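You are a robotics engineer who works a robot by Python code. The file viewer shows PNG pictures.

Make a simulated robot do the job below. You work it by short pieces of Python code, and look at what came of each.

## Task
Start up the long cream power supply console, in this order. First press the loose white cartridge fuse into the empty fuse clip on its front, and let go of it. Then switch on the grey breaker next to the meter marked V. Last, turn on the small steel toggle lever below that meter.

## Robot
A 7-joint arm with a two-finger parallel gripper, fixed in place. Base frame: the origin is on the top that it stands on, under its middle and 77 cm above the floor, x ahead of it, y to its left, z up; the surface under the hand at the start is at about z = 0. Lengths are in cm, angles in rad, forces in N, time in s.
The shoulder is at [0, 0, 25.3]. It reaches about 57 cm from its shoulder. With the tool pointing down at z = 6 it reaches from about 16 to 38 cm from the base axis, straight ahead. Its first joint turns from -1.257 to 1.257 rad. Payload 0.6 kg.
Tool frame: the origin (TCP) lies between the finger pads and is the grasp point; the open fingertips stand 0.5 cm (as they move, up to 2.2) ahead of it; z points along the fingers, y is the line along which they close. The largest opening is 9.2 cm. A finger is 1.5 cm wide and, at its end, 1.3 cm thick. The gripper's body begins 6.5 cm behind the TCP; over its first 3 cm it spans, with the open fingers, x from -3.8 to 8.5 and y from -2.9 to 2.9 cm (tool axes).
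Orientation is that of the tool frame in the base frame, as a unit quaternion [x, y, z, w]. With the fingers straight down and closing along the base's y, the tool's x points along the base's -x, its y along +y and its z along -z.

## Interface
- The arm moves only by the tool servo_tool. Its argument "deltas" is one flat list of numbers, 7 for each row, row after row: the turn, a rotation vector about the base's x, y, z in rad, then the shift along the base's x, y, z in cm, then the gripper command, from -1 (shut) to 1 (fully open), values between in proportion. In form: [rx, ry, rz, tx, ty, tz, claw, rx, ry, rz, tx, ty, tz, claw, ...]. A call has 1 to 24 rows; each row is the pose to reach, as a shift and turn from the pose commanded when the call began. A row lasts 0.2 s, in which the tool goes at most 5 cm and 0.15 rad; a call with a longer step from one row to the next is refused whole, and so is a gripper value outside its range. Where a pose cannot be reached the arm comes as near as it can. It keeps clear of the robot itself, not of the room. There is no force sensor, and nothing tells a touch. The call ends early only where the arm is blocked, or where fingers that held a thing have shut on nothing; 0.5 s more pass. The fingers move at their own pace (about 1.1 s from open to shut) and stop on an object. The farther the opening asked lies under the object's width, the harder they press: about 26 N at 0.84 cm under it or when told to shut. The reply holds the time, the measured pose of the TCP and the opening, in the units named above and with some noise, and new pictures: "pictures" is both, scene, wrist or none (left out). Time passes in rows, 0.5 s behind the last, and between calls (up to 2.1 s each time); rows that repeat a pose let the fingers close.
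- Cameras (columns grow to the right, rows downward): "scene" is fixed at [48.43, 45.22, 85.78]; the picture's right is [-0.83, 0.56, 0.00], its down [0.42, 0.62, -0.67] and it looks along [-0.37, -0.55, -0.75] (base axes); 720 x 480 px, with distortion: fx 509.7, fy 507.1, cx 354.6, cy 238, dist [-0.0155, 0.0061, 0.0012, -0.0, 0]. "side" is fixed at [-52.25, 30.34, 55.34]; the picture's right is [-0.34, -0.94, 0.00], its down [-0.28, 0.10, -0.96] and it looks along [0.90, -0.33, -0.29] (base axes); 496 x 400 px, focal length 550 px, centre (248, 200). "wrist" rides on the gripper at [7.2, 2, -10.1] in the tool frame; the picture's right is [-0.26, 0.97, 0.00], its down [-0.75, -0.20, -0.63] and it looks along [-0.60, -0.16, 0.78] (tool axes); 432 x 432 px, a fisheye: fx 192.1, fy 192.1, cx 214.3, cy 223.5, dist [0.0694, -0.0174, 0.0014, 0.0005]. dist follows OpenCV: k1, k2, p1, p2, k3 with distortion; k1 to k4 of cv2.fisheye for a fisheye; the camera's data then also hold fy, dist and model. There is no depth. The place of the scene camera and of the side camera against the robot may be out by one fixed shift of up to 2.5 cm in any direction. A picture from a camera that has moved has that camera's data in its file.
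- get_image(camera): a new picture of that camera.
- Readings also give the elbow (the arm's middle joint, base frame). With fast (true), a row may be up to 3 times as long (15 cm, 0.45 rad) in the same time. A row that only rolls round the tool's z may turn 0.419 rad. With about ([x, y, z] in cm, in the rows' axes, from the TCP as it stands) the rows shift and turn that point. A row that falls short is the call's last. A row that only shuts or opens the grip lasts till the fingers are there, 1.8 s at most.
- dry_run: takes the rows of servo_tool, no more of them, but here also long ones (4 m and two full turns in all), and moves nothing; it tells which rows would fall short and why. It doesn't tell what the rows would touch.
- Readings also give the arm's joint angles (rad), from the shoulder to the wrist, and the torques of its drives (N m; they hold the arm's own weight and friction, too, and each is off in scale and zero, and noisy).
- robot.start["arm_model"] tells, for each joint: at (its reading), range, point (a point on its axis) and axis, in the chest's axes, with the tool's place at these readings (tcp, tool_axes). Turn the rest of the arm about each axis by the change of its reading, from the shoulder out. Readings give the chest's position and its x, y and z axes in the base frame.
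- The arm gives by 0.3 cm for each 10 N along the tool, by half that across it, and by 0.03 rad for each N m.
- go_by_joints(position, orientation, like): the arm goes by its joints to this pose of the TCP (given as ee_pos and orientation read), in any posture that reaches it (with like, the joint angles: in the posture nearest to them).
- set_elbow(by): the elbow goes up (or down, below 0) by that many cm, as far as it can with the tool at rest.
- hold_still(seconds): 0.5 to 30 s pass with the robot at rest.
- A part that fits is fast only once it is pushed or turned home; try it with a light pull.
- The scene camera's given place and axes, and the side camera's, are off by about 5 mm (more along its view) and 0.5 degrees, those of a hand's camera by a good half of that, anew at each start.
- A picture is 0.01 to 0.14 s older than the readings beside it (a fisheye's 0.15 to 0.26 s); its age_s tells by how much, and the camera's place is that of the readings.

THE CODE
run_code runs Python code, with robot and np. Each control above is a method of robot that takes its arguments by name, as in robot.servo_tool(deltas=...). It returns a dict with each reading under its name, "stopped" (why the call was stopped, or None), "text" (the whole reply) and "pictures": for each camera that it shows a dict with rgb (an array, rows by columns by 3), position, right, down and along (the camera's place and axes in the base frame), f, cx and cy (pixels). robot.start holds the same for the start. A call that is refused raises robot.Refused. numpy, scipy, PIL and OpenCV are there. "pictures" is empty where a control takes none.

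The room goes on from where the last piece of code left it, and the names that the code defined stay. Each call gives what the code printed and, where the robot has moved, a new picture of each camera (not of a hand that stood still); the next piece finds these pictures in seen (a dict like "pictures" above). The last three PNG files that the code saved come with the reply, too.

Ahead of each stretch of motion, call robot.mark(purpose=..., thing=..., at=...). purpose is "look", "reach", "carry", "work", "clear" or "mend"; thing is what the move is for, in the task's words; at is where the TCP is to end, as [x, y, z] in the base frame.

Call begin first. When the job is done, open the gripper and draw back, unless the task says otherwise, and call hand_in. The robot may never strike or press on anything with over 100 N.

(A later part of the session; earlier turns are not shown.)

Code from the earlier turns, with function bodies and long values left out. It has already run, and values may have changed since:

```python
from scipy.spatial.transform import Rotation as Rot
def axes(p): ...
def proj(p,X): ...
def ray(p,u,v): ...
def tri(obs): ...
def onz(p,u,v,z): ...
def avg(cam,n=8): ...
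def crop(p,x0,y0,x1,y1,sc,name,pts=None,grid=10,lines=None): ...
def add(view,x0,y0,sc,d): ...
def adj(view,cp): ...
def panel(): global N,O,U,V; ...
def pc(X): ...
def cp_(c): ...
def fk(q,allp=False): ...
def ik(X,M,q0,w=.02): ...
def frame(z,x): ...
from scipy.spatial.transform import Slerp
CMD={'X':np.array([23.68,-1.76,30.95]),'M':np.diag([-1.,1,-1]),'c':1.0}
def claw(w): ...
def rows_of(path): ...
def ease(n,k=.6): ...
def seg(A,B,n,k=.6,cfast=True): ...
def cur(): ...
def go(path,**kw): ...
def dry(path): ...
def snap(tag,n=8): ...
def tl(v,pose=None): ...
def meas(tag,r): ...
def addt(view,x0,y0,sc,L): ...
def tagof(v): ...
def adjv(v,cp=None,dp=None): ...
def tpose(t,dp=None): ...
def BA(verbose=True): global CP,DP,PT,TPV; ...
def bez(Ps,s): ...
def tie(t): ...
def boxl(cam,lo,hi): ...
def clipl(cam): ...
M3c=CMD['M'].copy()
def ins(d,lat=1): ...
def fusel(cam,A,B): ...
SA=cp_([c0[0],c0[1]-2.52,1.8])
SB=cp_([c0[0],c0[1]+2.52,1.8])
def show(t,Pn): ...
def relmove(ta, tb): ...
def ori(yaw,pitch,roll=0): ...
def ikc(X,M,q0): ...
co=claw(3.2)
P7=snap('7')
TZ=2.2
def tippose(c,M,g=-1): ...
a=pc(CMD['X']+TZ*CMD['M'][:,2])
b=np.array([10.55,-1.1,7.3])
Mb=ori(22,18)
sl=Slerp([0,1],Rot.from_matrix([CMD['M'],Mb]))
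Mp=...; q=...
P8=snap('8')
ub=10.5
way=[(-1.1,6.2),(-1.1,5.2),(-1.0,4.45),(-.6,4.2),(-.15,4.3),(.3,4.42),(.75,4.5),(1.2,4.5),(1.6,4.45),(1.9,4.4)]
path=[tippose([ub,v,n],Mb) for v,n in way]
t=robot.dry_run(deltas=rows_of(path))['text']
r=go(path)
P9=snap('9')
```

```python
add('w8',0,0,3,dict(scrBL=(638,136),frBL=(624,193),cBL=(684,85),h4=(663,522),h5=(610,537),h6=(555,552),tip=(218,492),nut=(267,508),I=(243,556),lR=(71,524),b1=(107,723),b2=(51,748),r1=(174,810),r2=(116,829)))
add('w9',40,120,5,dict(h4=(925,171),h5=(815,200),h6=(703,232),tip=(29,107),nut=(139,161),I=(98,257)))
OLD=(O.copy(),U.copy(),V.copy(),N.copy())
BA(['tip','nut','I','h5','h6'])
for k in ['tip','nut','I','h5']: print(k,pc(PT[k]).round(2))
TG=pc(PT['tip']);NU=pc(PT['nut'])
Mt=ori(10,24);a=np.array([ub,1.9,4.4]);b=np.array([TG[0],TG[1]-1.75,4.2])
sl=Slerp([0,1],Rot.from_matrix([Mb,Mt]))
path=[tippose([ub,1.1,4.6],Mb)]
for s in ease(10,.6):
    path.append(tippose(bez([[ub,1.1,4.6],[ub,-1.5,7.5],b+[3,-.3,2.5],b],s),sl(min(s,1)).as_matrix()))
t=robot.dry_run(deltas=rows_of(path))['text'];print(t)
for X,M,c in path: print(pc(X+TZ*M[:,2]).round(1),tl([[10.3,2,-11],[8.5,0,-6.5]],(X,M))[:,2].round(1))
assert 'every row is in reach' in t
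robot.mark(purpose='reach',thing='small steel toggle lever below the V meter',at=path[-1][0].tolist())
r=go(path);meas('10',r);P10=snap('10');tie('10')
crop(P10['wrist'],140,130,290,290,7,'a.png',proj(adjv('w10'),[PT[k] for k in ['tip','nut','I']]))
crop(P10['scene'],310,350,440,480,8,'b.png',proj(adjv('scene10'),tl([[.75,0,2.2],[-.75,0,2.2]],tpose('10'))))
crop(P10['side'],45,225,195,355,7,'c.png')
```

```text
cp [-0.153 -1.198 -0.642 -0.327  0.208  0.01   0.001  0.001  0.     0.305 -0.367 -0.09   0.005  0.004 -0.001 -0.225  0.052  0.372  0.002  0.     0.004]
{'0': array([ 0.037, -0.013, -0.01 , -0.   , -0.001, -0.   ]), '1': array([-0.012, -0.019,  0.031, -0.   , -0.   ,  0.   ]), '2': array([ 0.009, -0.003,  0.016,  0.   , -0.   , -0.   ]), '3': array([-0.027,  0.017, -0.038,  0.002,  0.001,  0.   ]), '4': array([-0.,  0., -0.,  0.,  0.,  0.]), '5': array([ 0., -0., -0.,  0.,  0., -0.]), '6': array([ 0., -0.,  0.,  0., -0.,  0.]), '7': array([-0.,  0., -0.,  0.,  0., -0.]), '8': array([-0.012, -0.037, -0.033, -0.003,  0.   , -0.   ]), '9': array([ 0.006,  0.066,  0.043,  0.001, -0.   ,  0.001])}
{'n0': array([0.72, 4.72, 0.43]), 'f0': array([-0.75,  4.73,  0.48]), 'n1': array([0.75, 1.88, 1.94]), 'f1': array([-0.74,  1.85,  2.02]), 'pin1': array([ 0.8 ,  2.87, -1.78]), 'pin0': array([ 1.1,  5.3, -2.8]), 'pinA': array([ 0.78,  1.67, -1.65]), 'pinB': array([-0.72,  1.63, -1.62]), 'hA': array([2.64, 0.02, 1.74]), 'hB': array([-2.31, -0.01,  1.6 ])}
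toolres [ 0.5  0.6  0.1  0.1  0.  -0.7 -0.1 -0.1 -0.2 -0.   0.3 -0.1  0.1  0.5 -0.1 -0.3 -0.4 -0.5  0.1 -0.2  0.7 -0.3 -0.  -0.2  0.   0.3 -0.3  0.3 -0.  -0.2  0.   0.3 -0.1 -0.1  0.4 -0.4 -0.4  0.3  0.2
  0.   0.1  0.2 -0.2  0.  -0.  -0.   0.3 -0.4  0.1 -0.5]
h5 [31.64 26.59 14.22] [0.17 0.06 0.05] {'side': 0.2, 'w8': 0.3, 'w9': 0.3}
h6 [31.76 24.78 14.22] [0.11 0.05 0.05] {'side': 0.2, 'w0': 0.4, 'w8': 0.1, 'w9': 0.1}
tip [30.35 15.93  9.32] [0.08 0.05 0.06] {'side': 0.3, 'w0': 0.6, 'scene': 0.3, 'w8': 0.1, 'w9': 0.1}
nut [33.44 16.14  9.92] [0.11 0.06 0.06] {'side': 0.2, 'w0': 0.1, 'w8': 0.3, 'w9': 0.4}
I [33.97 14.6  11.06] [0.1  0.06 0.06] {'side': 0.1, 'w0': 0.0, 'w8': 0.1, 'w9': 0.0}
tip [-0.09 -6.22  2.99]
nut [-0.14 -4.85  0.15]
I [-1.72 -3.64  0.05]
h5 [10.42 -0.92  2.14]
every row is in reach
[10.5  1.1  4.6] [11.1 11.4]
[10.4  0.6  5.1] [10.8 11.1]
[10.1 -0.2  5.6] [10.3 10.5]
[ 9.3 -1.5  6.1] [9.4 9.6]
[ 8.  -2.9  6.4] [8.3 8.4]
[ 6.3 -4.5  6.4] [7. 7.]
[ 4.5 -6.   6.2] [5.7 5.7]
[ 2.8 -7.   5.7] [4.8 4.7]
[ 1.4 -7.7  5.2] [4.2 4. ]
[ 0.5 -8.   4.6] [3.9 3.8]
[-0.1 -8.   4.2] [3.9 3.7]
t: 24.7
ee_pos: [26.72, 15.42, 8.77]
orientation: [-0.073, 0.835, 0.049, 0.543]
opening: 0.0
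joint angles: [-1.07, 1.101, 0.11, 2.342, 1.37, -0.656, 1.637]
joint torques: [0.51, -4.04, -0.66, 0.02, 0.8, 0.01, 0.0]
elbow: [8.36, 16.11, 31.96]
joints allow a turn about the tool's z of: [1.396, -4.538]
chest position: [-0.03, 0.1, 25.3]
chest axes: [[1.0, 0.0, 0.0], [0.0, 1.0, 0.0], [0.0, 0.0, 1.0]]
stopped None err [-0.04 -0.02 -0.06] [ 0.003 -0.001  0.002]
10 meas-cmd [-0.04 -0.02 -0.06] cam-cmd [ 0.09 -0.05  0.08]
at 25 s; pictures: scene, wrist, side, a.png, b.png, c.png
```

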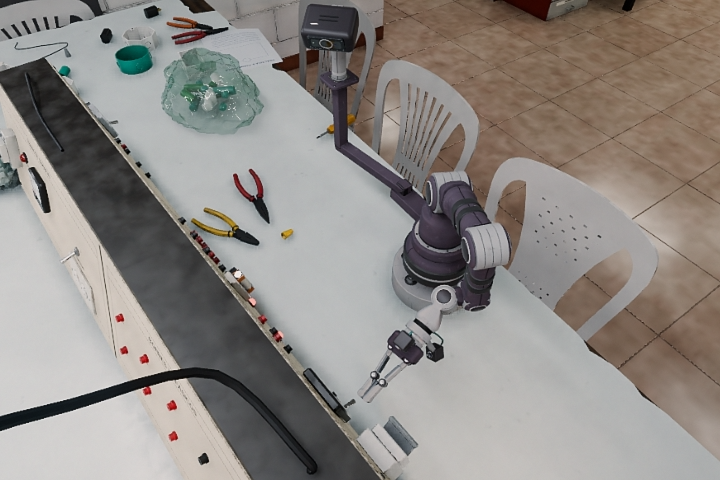

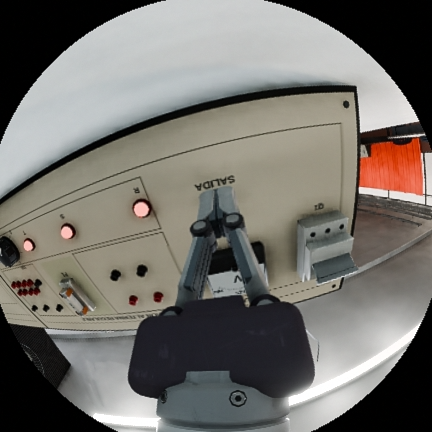

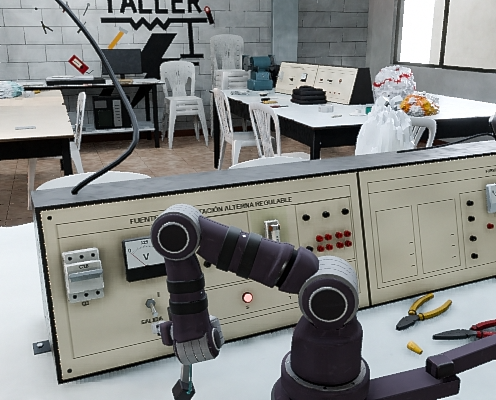

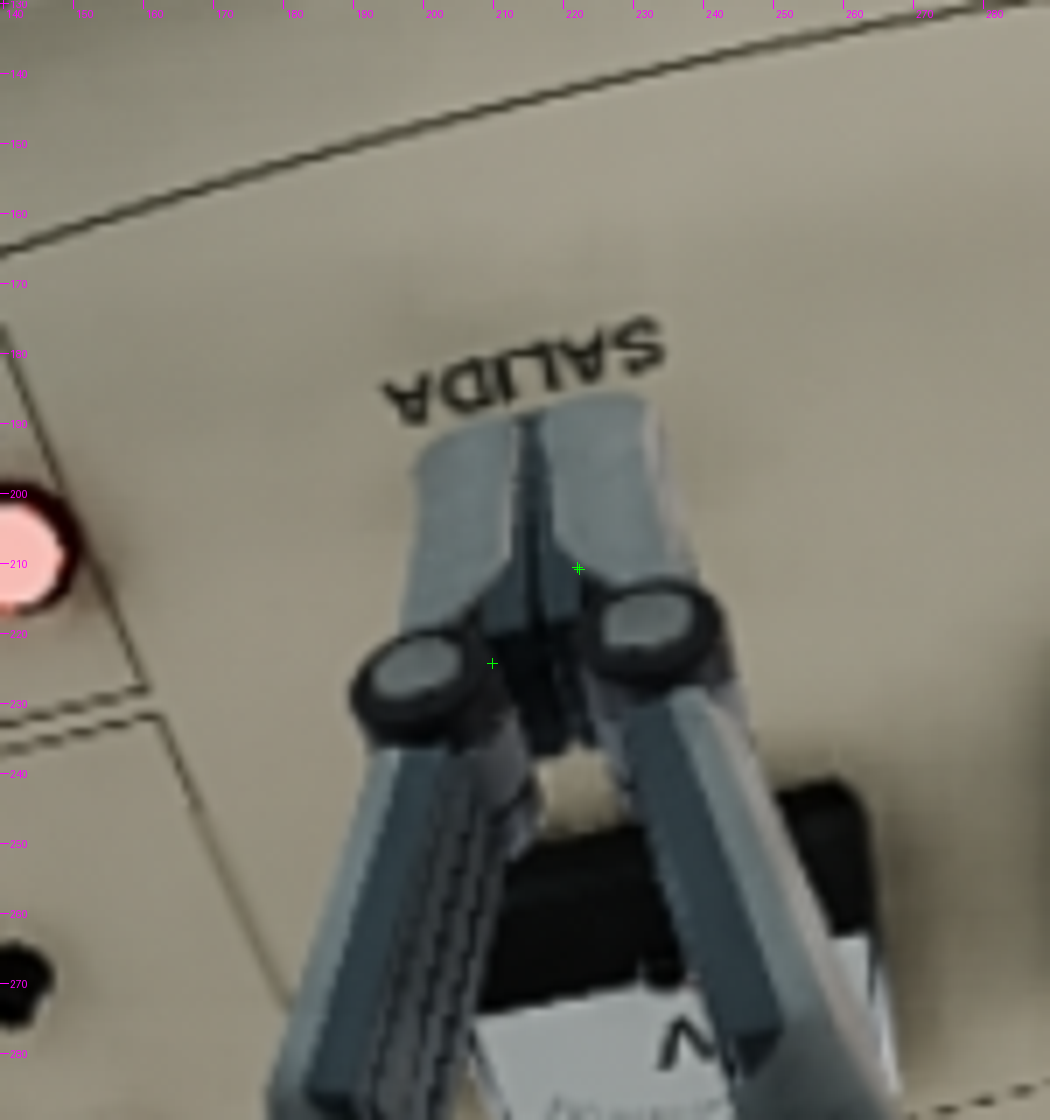

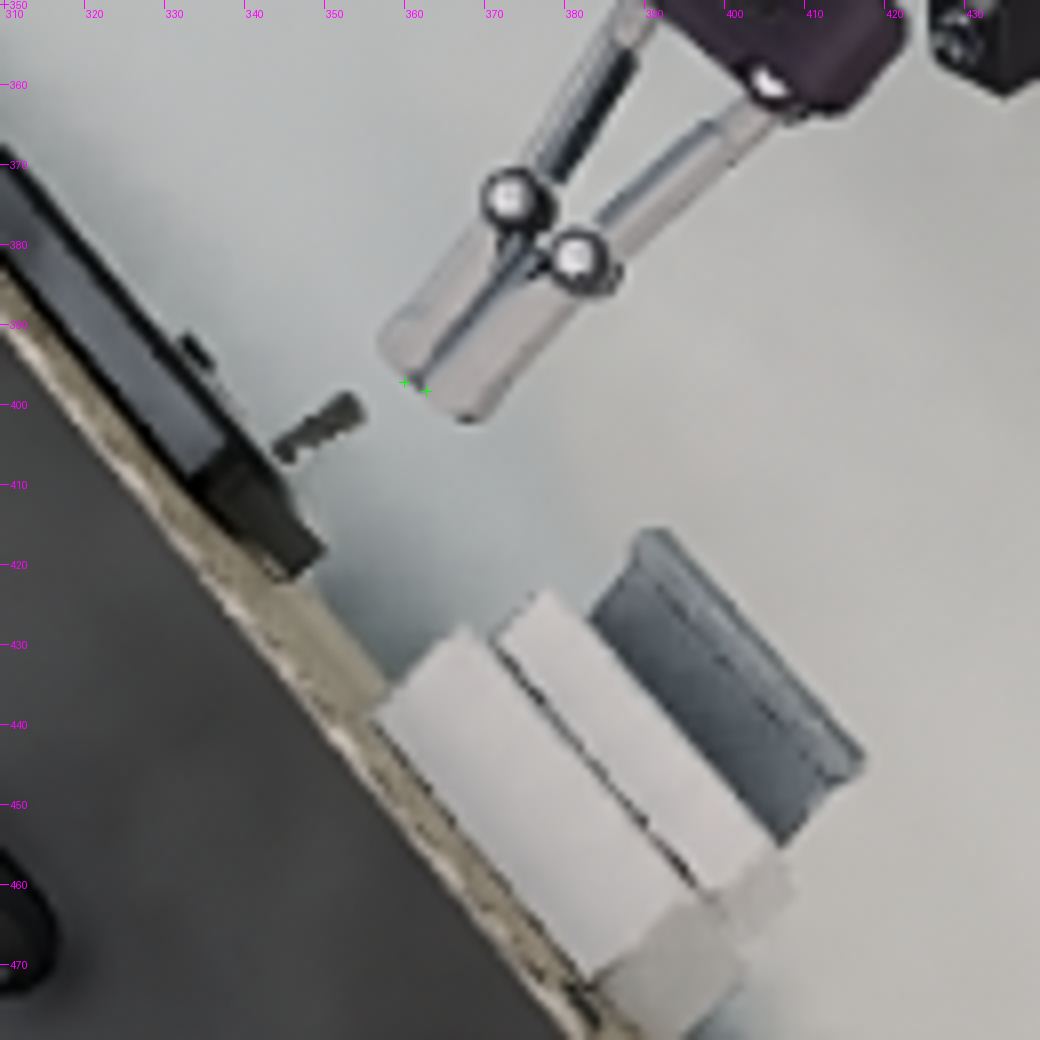

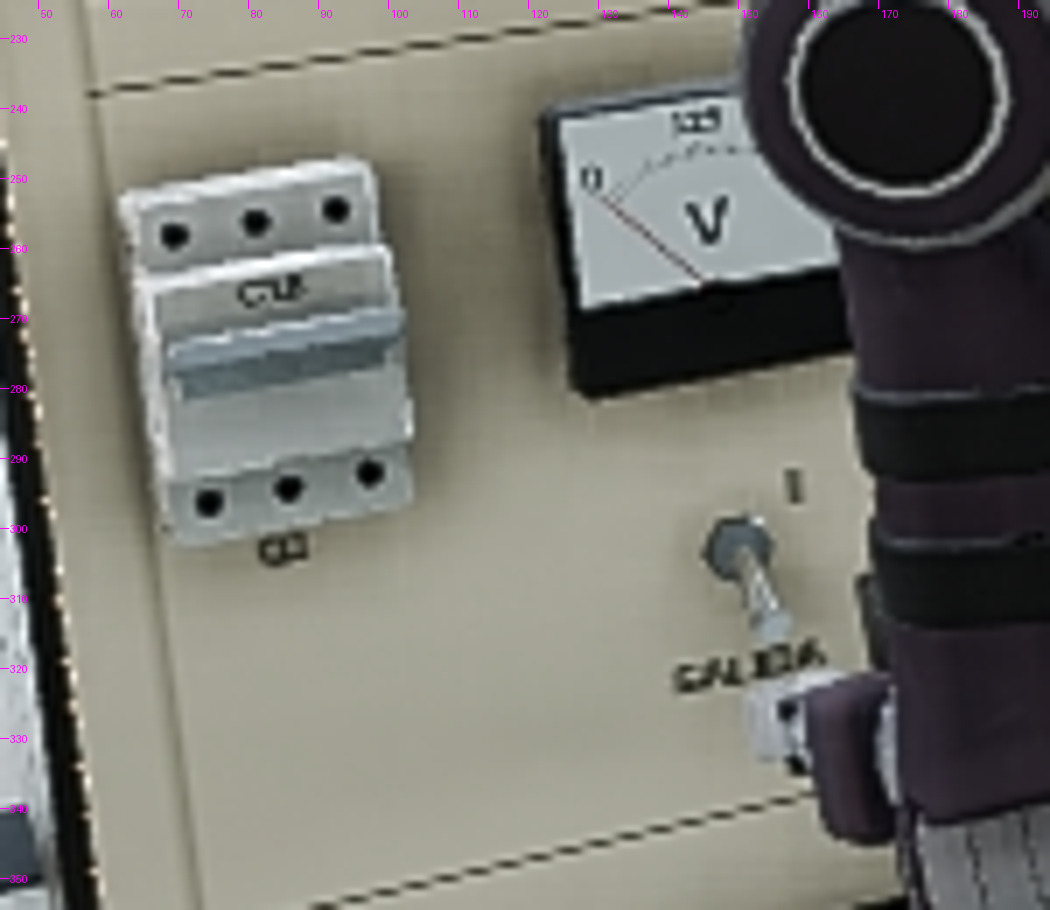

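```python
ut=TG[0]
way=[(-7.97,3.4),(-7.9,2.6),(-7.6,2.1),(-7.15,2.1),(-6.7,2.2),(-6.25,2.28),(-5.8,2.3),(-5.5,2.3),(-5.3,2.3)]
path=[tippose([ut,v,n],Mt) for v,n in way]
t=robot.dry_run(deltas=rows_of(path))['text'];print(t);assert 'every row is in reach' in t
robot.mark(purpose='work',thing='small steel toggle lever below the V meter',at=path[-1][0].tolist())
r=go(path);meas('11',r);P11=snap('11');tie('11')
on=cp_([ut,2*NU[1]-TG[1],TG[2]])
crop(P11['wrist'],140,150,290,310,7,'a.png',proj(adjv('w11'),[on]))
crop(P11['scene'],300,350,400,440,10,'b.png',proj(adjv('scene11'),[on]))
crop(P11['side'],45,225,195,355,7,'c.png',proj(adjv('side11'),[on]))
```

```text
every row is in reach
t: 26.9
ee_pos: [29.22, 15.59, 10.93]
orientation: [-0.073, 0.836, 0.049, 0.542]
opening: 0.0
joint angles: [-0.934, 0.923, 0.105, 2.297, 1.164, -0.703, 1.3]
joint torques: [0.32, -4.12, -0.3, -0.44, 0.76, -0.11, -0.02]
elbow: [9.58, 13.43, 34.96]
joints allow a turn about the tool's z of: [1.745, -4.363]
chest position: [-0.03, 0.1, 25.3]
chest axes: [[1.0, 0.0, 0.0], [0.0, 1.0, 0.0], [0.0, 0.0, 1.0]]
stopped None err [-0.05 -0.07  0.  ] [0.003 0.002 0.001]
11 meas-cmd [-0.05 -0.07  0.  ] cam-cmd [-0.16 -0.08 -0.05]
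at 27 s; pictures: scene, wrist, side, a.png, b.png, c.png
```

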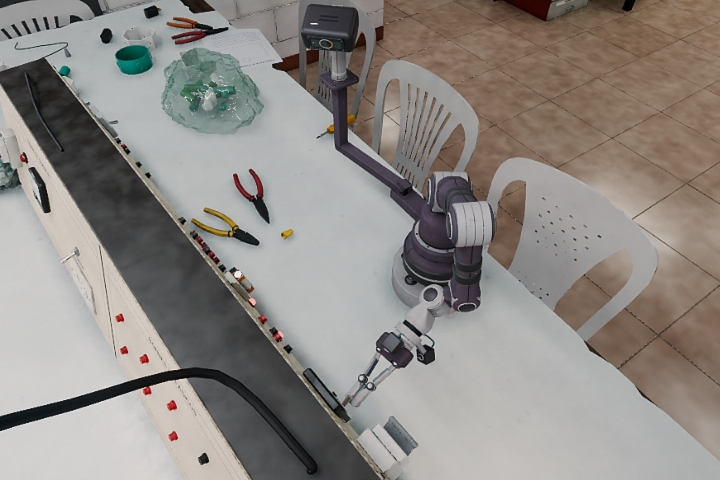

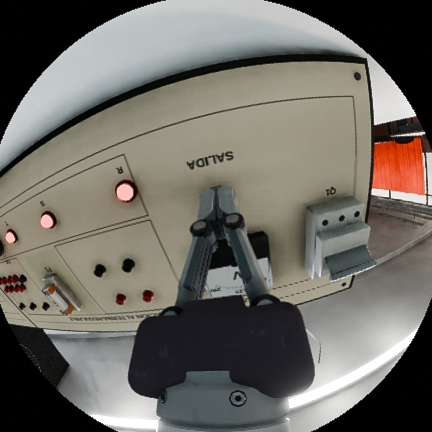

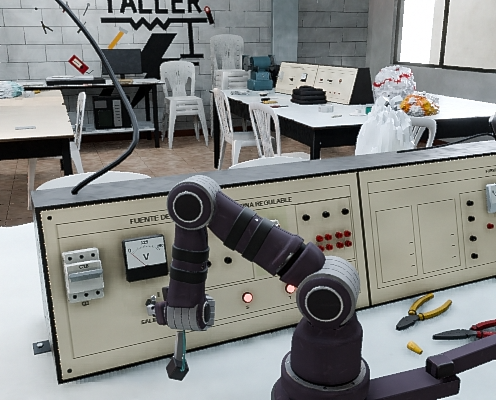

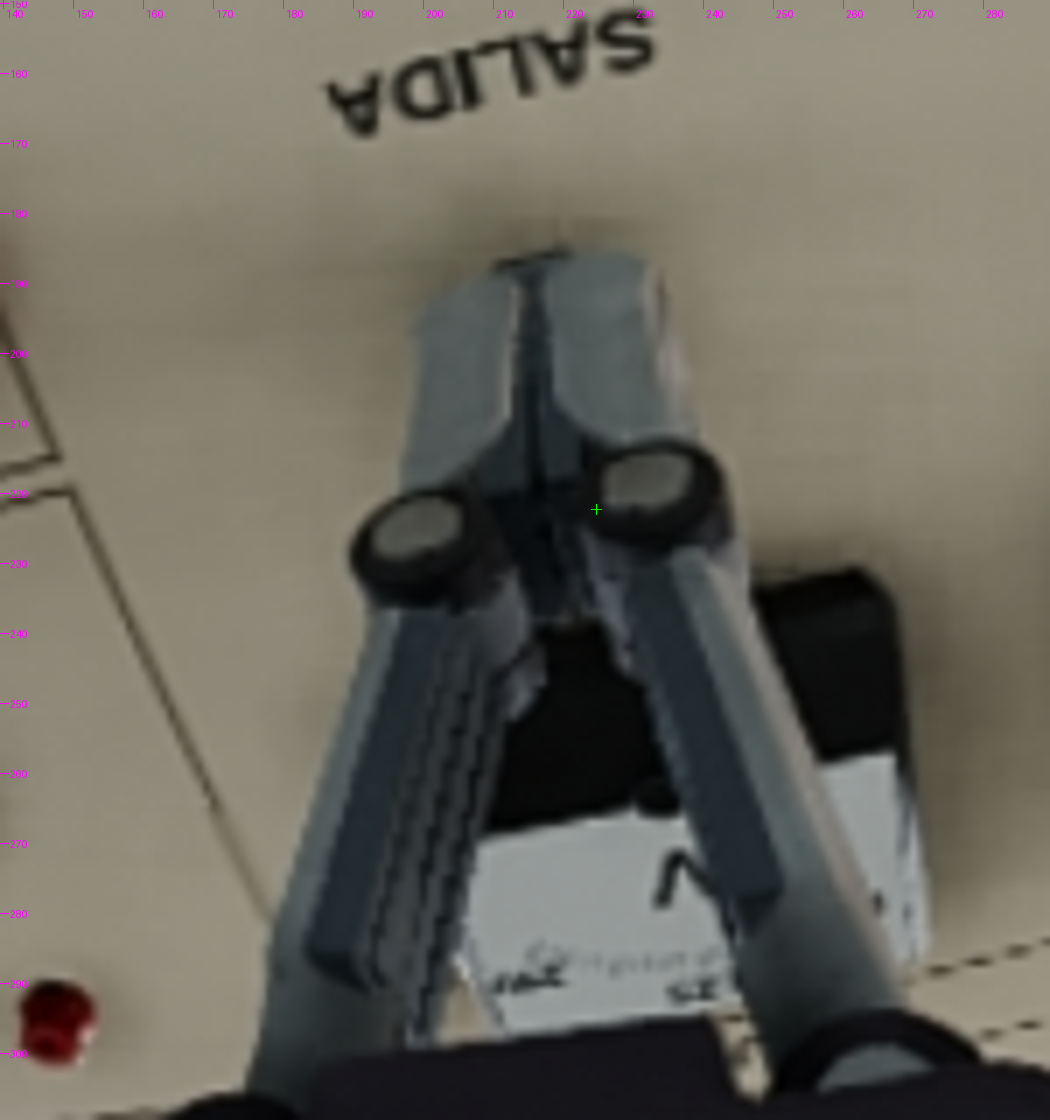

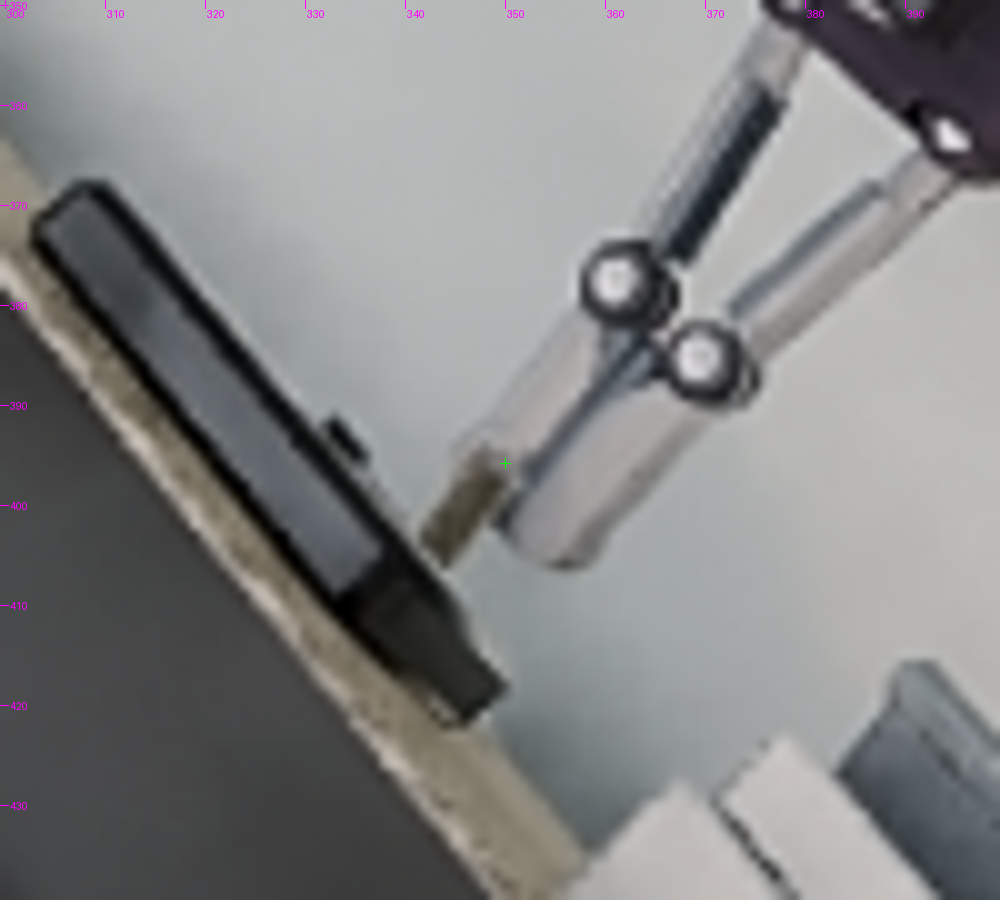

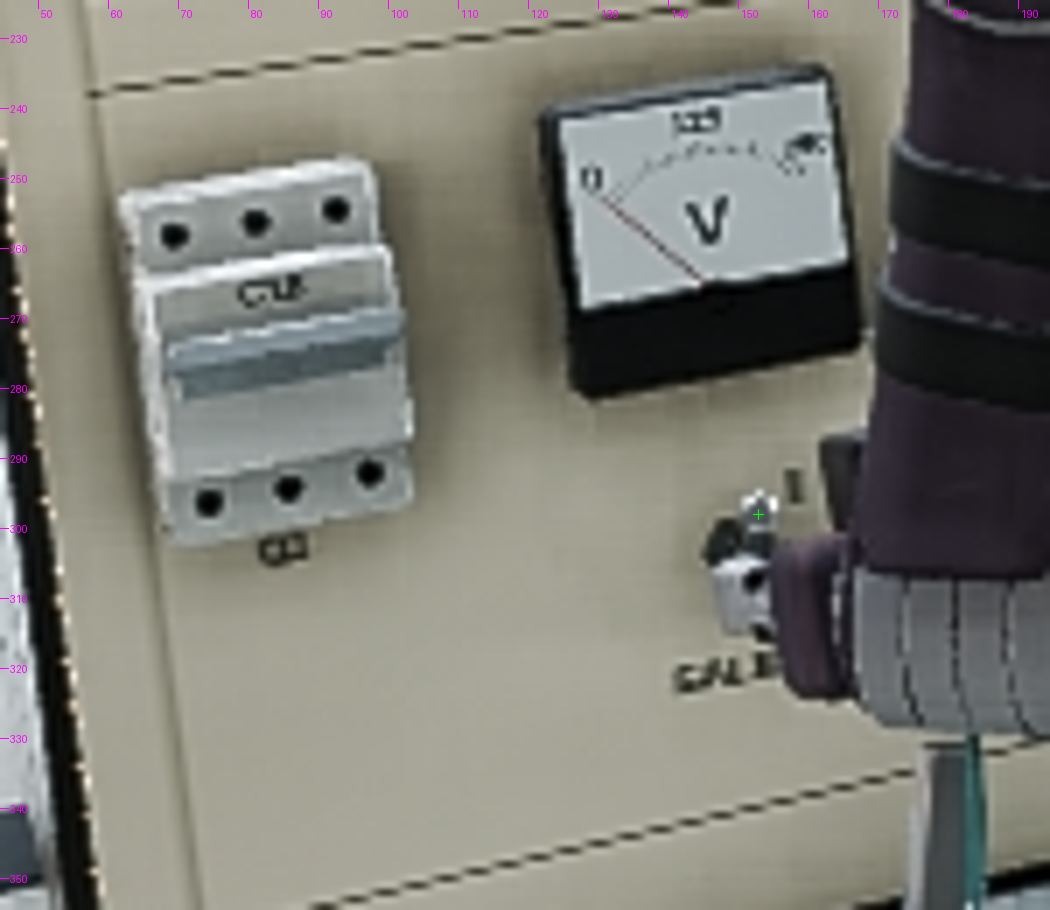

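```python
Me=ori(15,62);sl=Slerp([0,1],Rot.from_matrix([Mt,Me]))
a=np.array([ut,-5.3,2.3]);b=np.array([-2.,-2.5,12.])
path=[]
for s in ease(9,.6):
    c=bez([a,a+[0,-.8,4],b+[.5,-2,-2.5],b],s)
    path.append(tippose(c,sl(min(s,1)**1.15).as_matrix(),-1 if c[2]<5 else 1))
t=robot.dry_run(deltas=rows_of(path))['text'];print(t)
for X,M,c in path: print(pc(tl([[-.75,0,2.2],[-.8,0,-1.5]],(X,M))).round(1).tolist(),c)
assert 'every row is in reach' in t
robot.mark(purpose='clear',thing='power supply console',at=path[-1][0].tolist())
r=go(path);meas('12',r);P12=snap('12');tie('12')
crop(P12['wrist'],0,130,432,360,3,'a.png',grid=0)
crop(P12['scene'],210,250,440,480,5,'b.png',grid=0)
crop(P12['side'],45,200,365,355,4,'c.png',grid=0)
```

```text
every row is in reach
[[-0.1, -4.7, 2.9], [-0.4, -3.9, 6.5]] -1
[[-0.2, -4.8, 4.0], [-0.5, -3.8, 7.6]] -1
[[-0.3, -4.7, 5.3], [-0.7, -3.5, 8.8]] 1
[[-0.6, -4.5, 6.7], [-1.0, -3.0, 10.1]] 1
[[-1.0, -4.0, 8.0], [-1.3, -2.2, 11.2]] 1
[[-1.3, -3.5, 9.2], [-1.6, -1.3, 12.2]] 1
[[-1.6, -2.9, 10.2], [-1.9, -0.4, 13.0]] 1
[[-1.8, -2.4, 11.0], [-2.1, 0.3, 13.6]] 1
[[-1.9, -2.0, 11.5], [-2.2, 0.8, 13.9]] 1
t: 29.4
ee_pos: [21.77, 13.11, 17.11]
orientation: [-0.128, 0.962, 0.03, 0.24]
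opening: 9.2
joint angles: [-0.538, -0.03, 0.199, 2.335, 0.229, 0.387, 0.339]
joint torques: [0.09, -2.57, -0.02, -2.02, 0.11, -0.23, 0.02]
elbow: [1.3, 1.39, 44.21]
joints allow a turn about the tool's z of: [2.618, -3.316]
chest position: [-0.03, 0.1, 25.3]
chest axes: [[1.0, 0.0, 0.0], [0.0, 1.0, 0.0], [0.0, 0.0, 1.0]]
stopped None err [-0.01  0.01 -0.05] [-0.004 -0.001  0.002]
12 meas-cmd [-0.01  0.01 -0.05] cam-cmd [-0.   -0.1  -0.02]
at 29 s; pictures: scene, wrist, side, a.png, b.png, c.png
```

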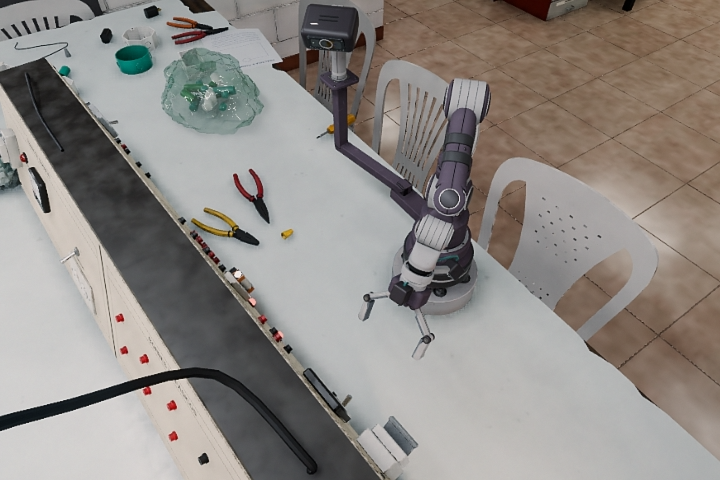

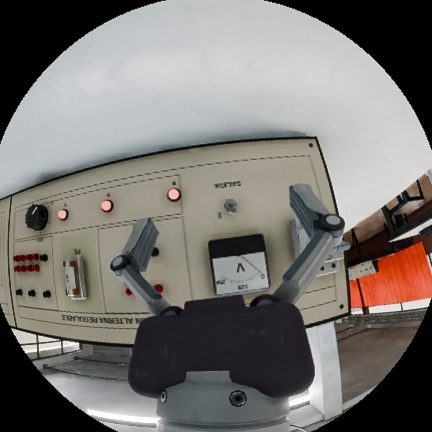

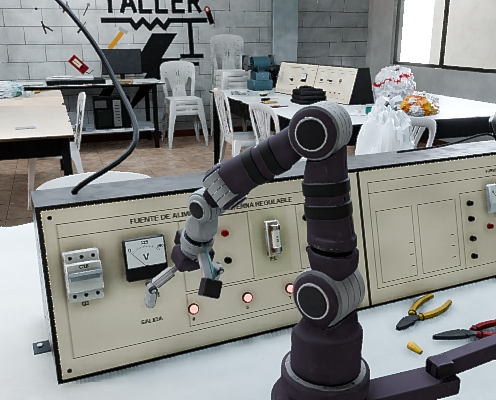

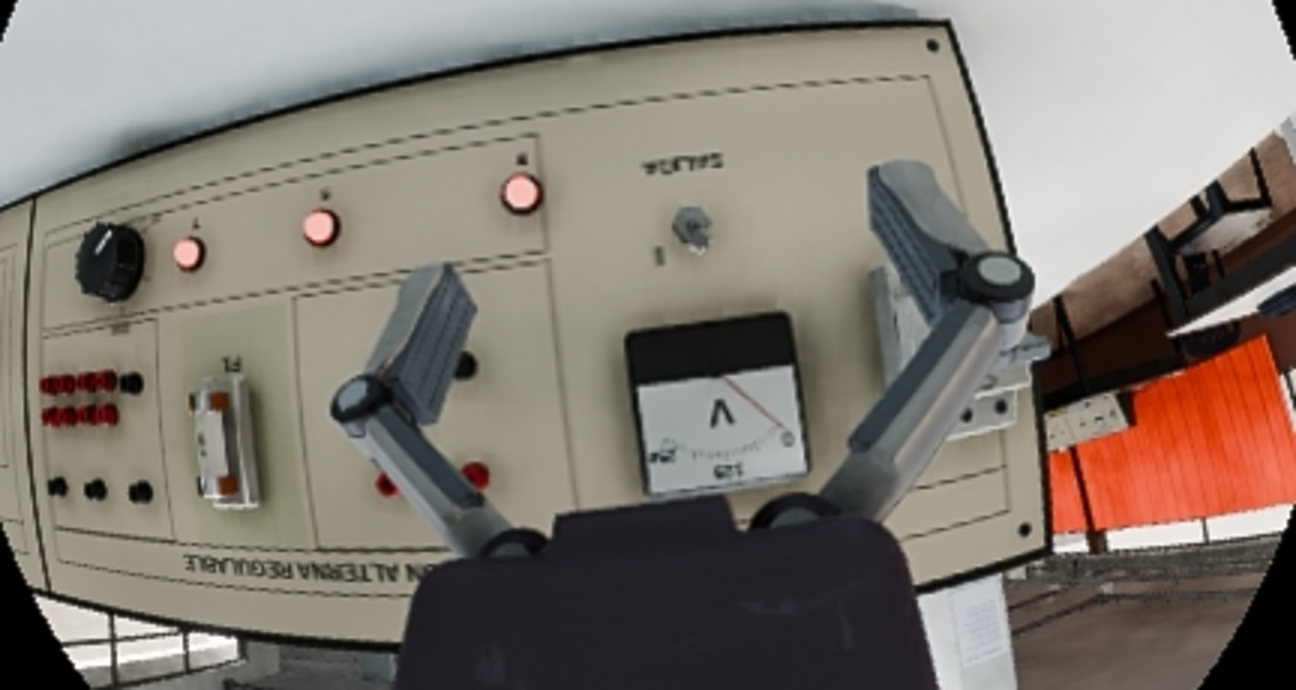

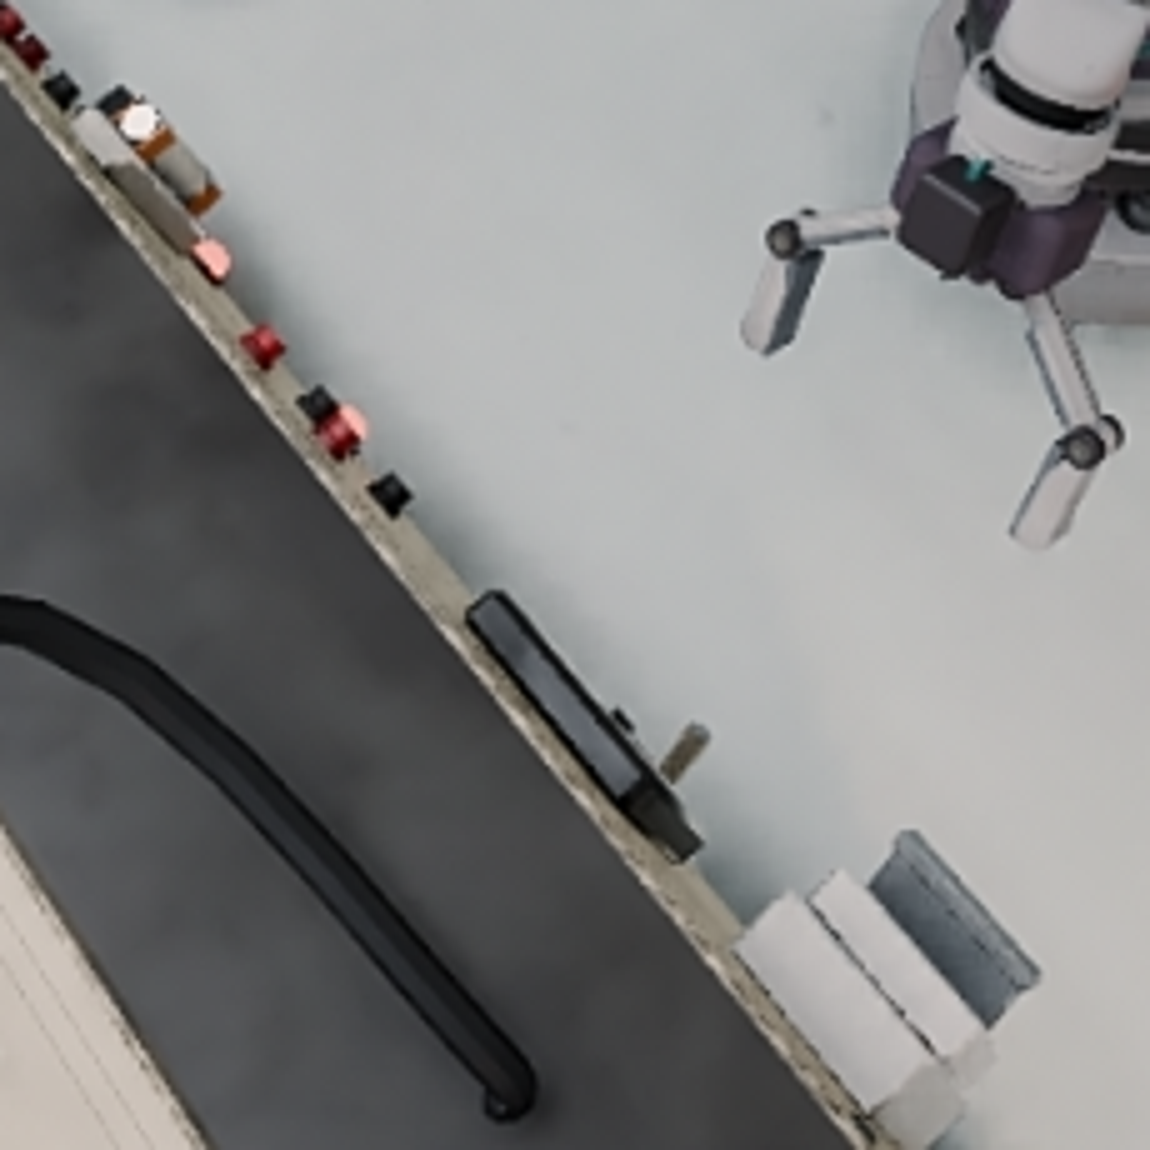

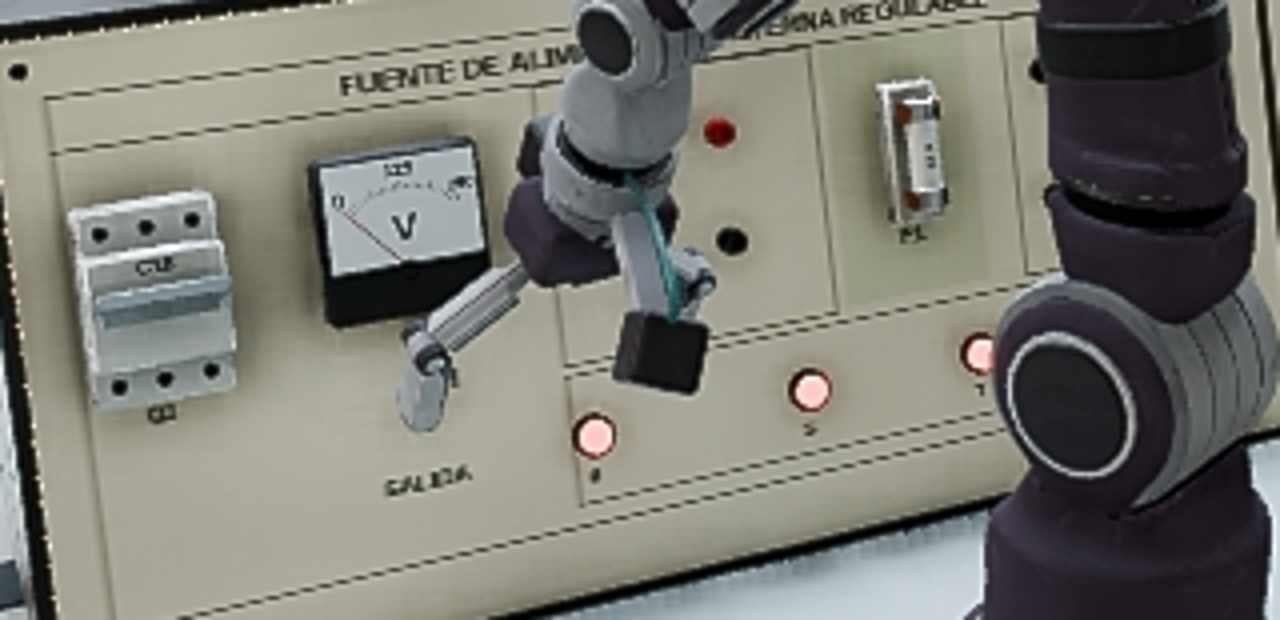

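Request:
hand_in()

```text
Handed in.
```

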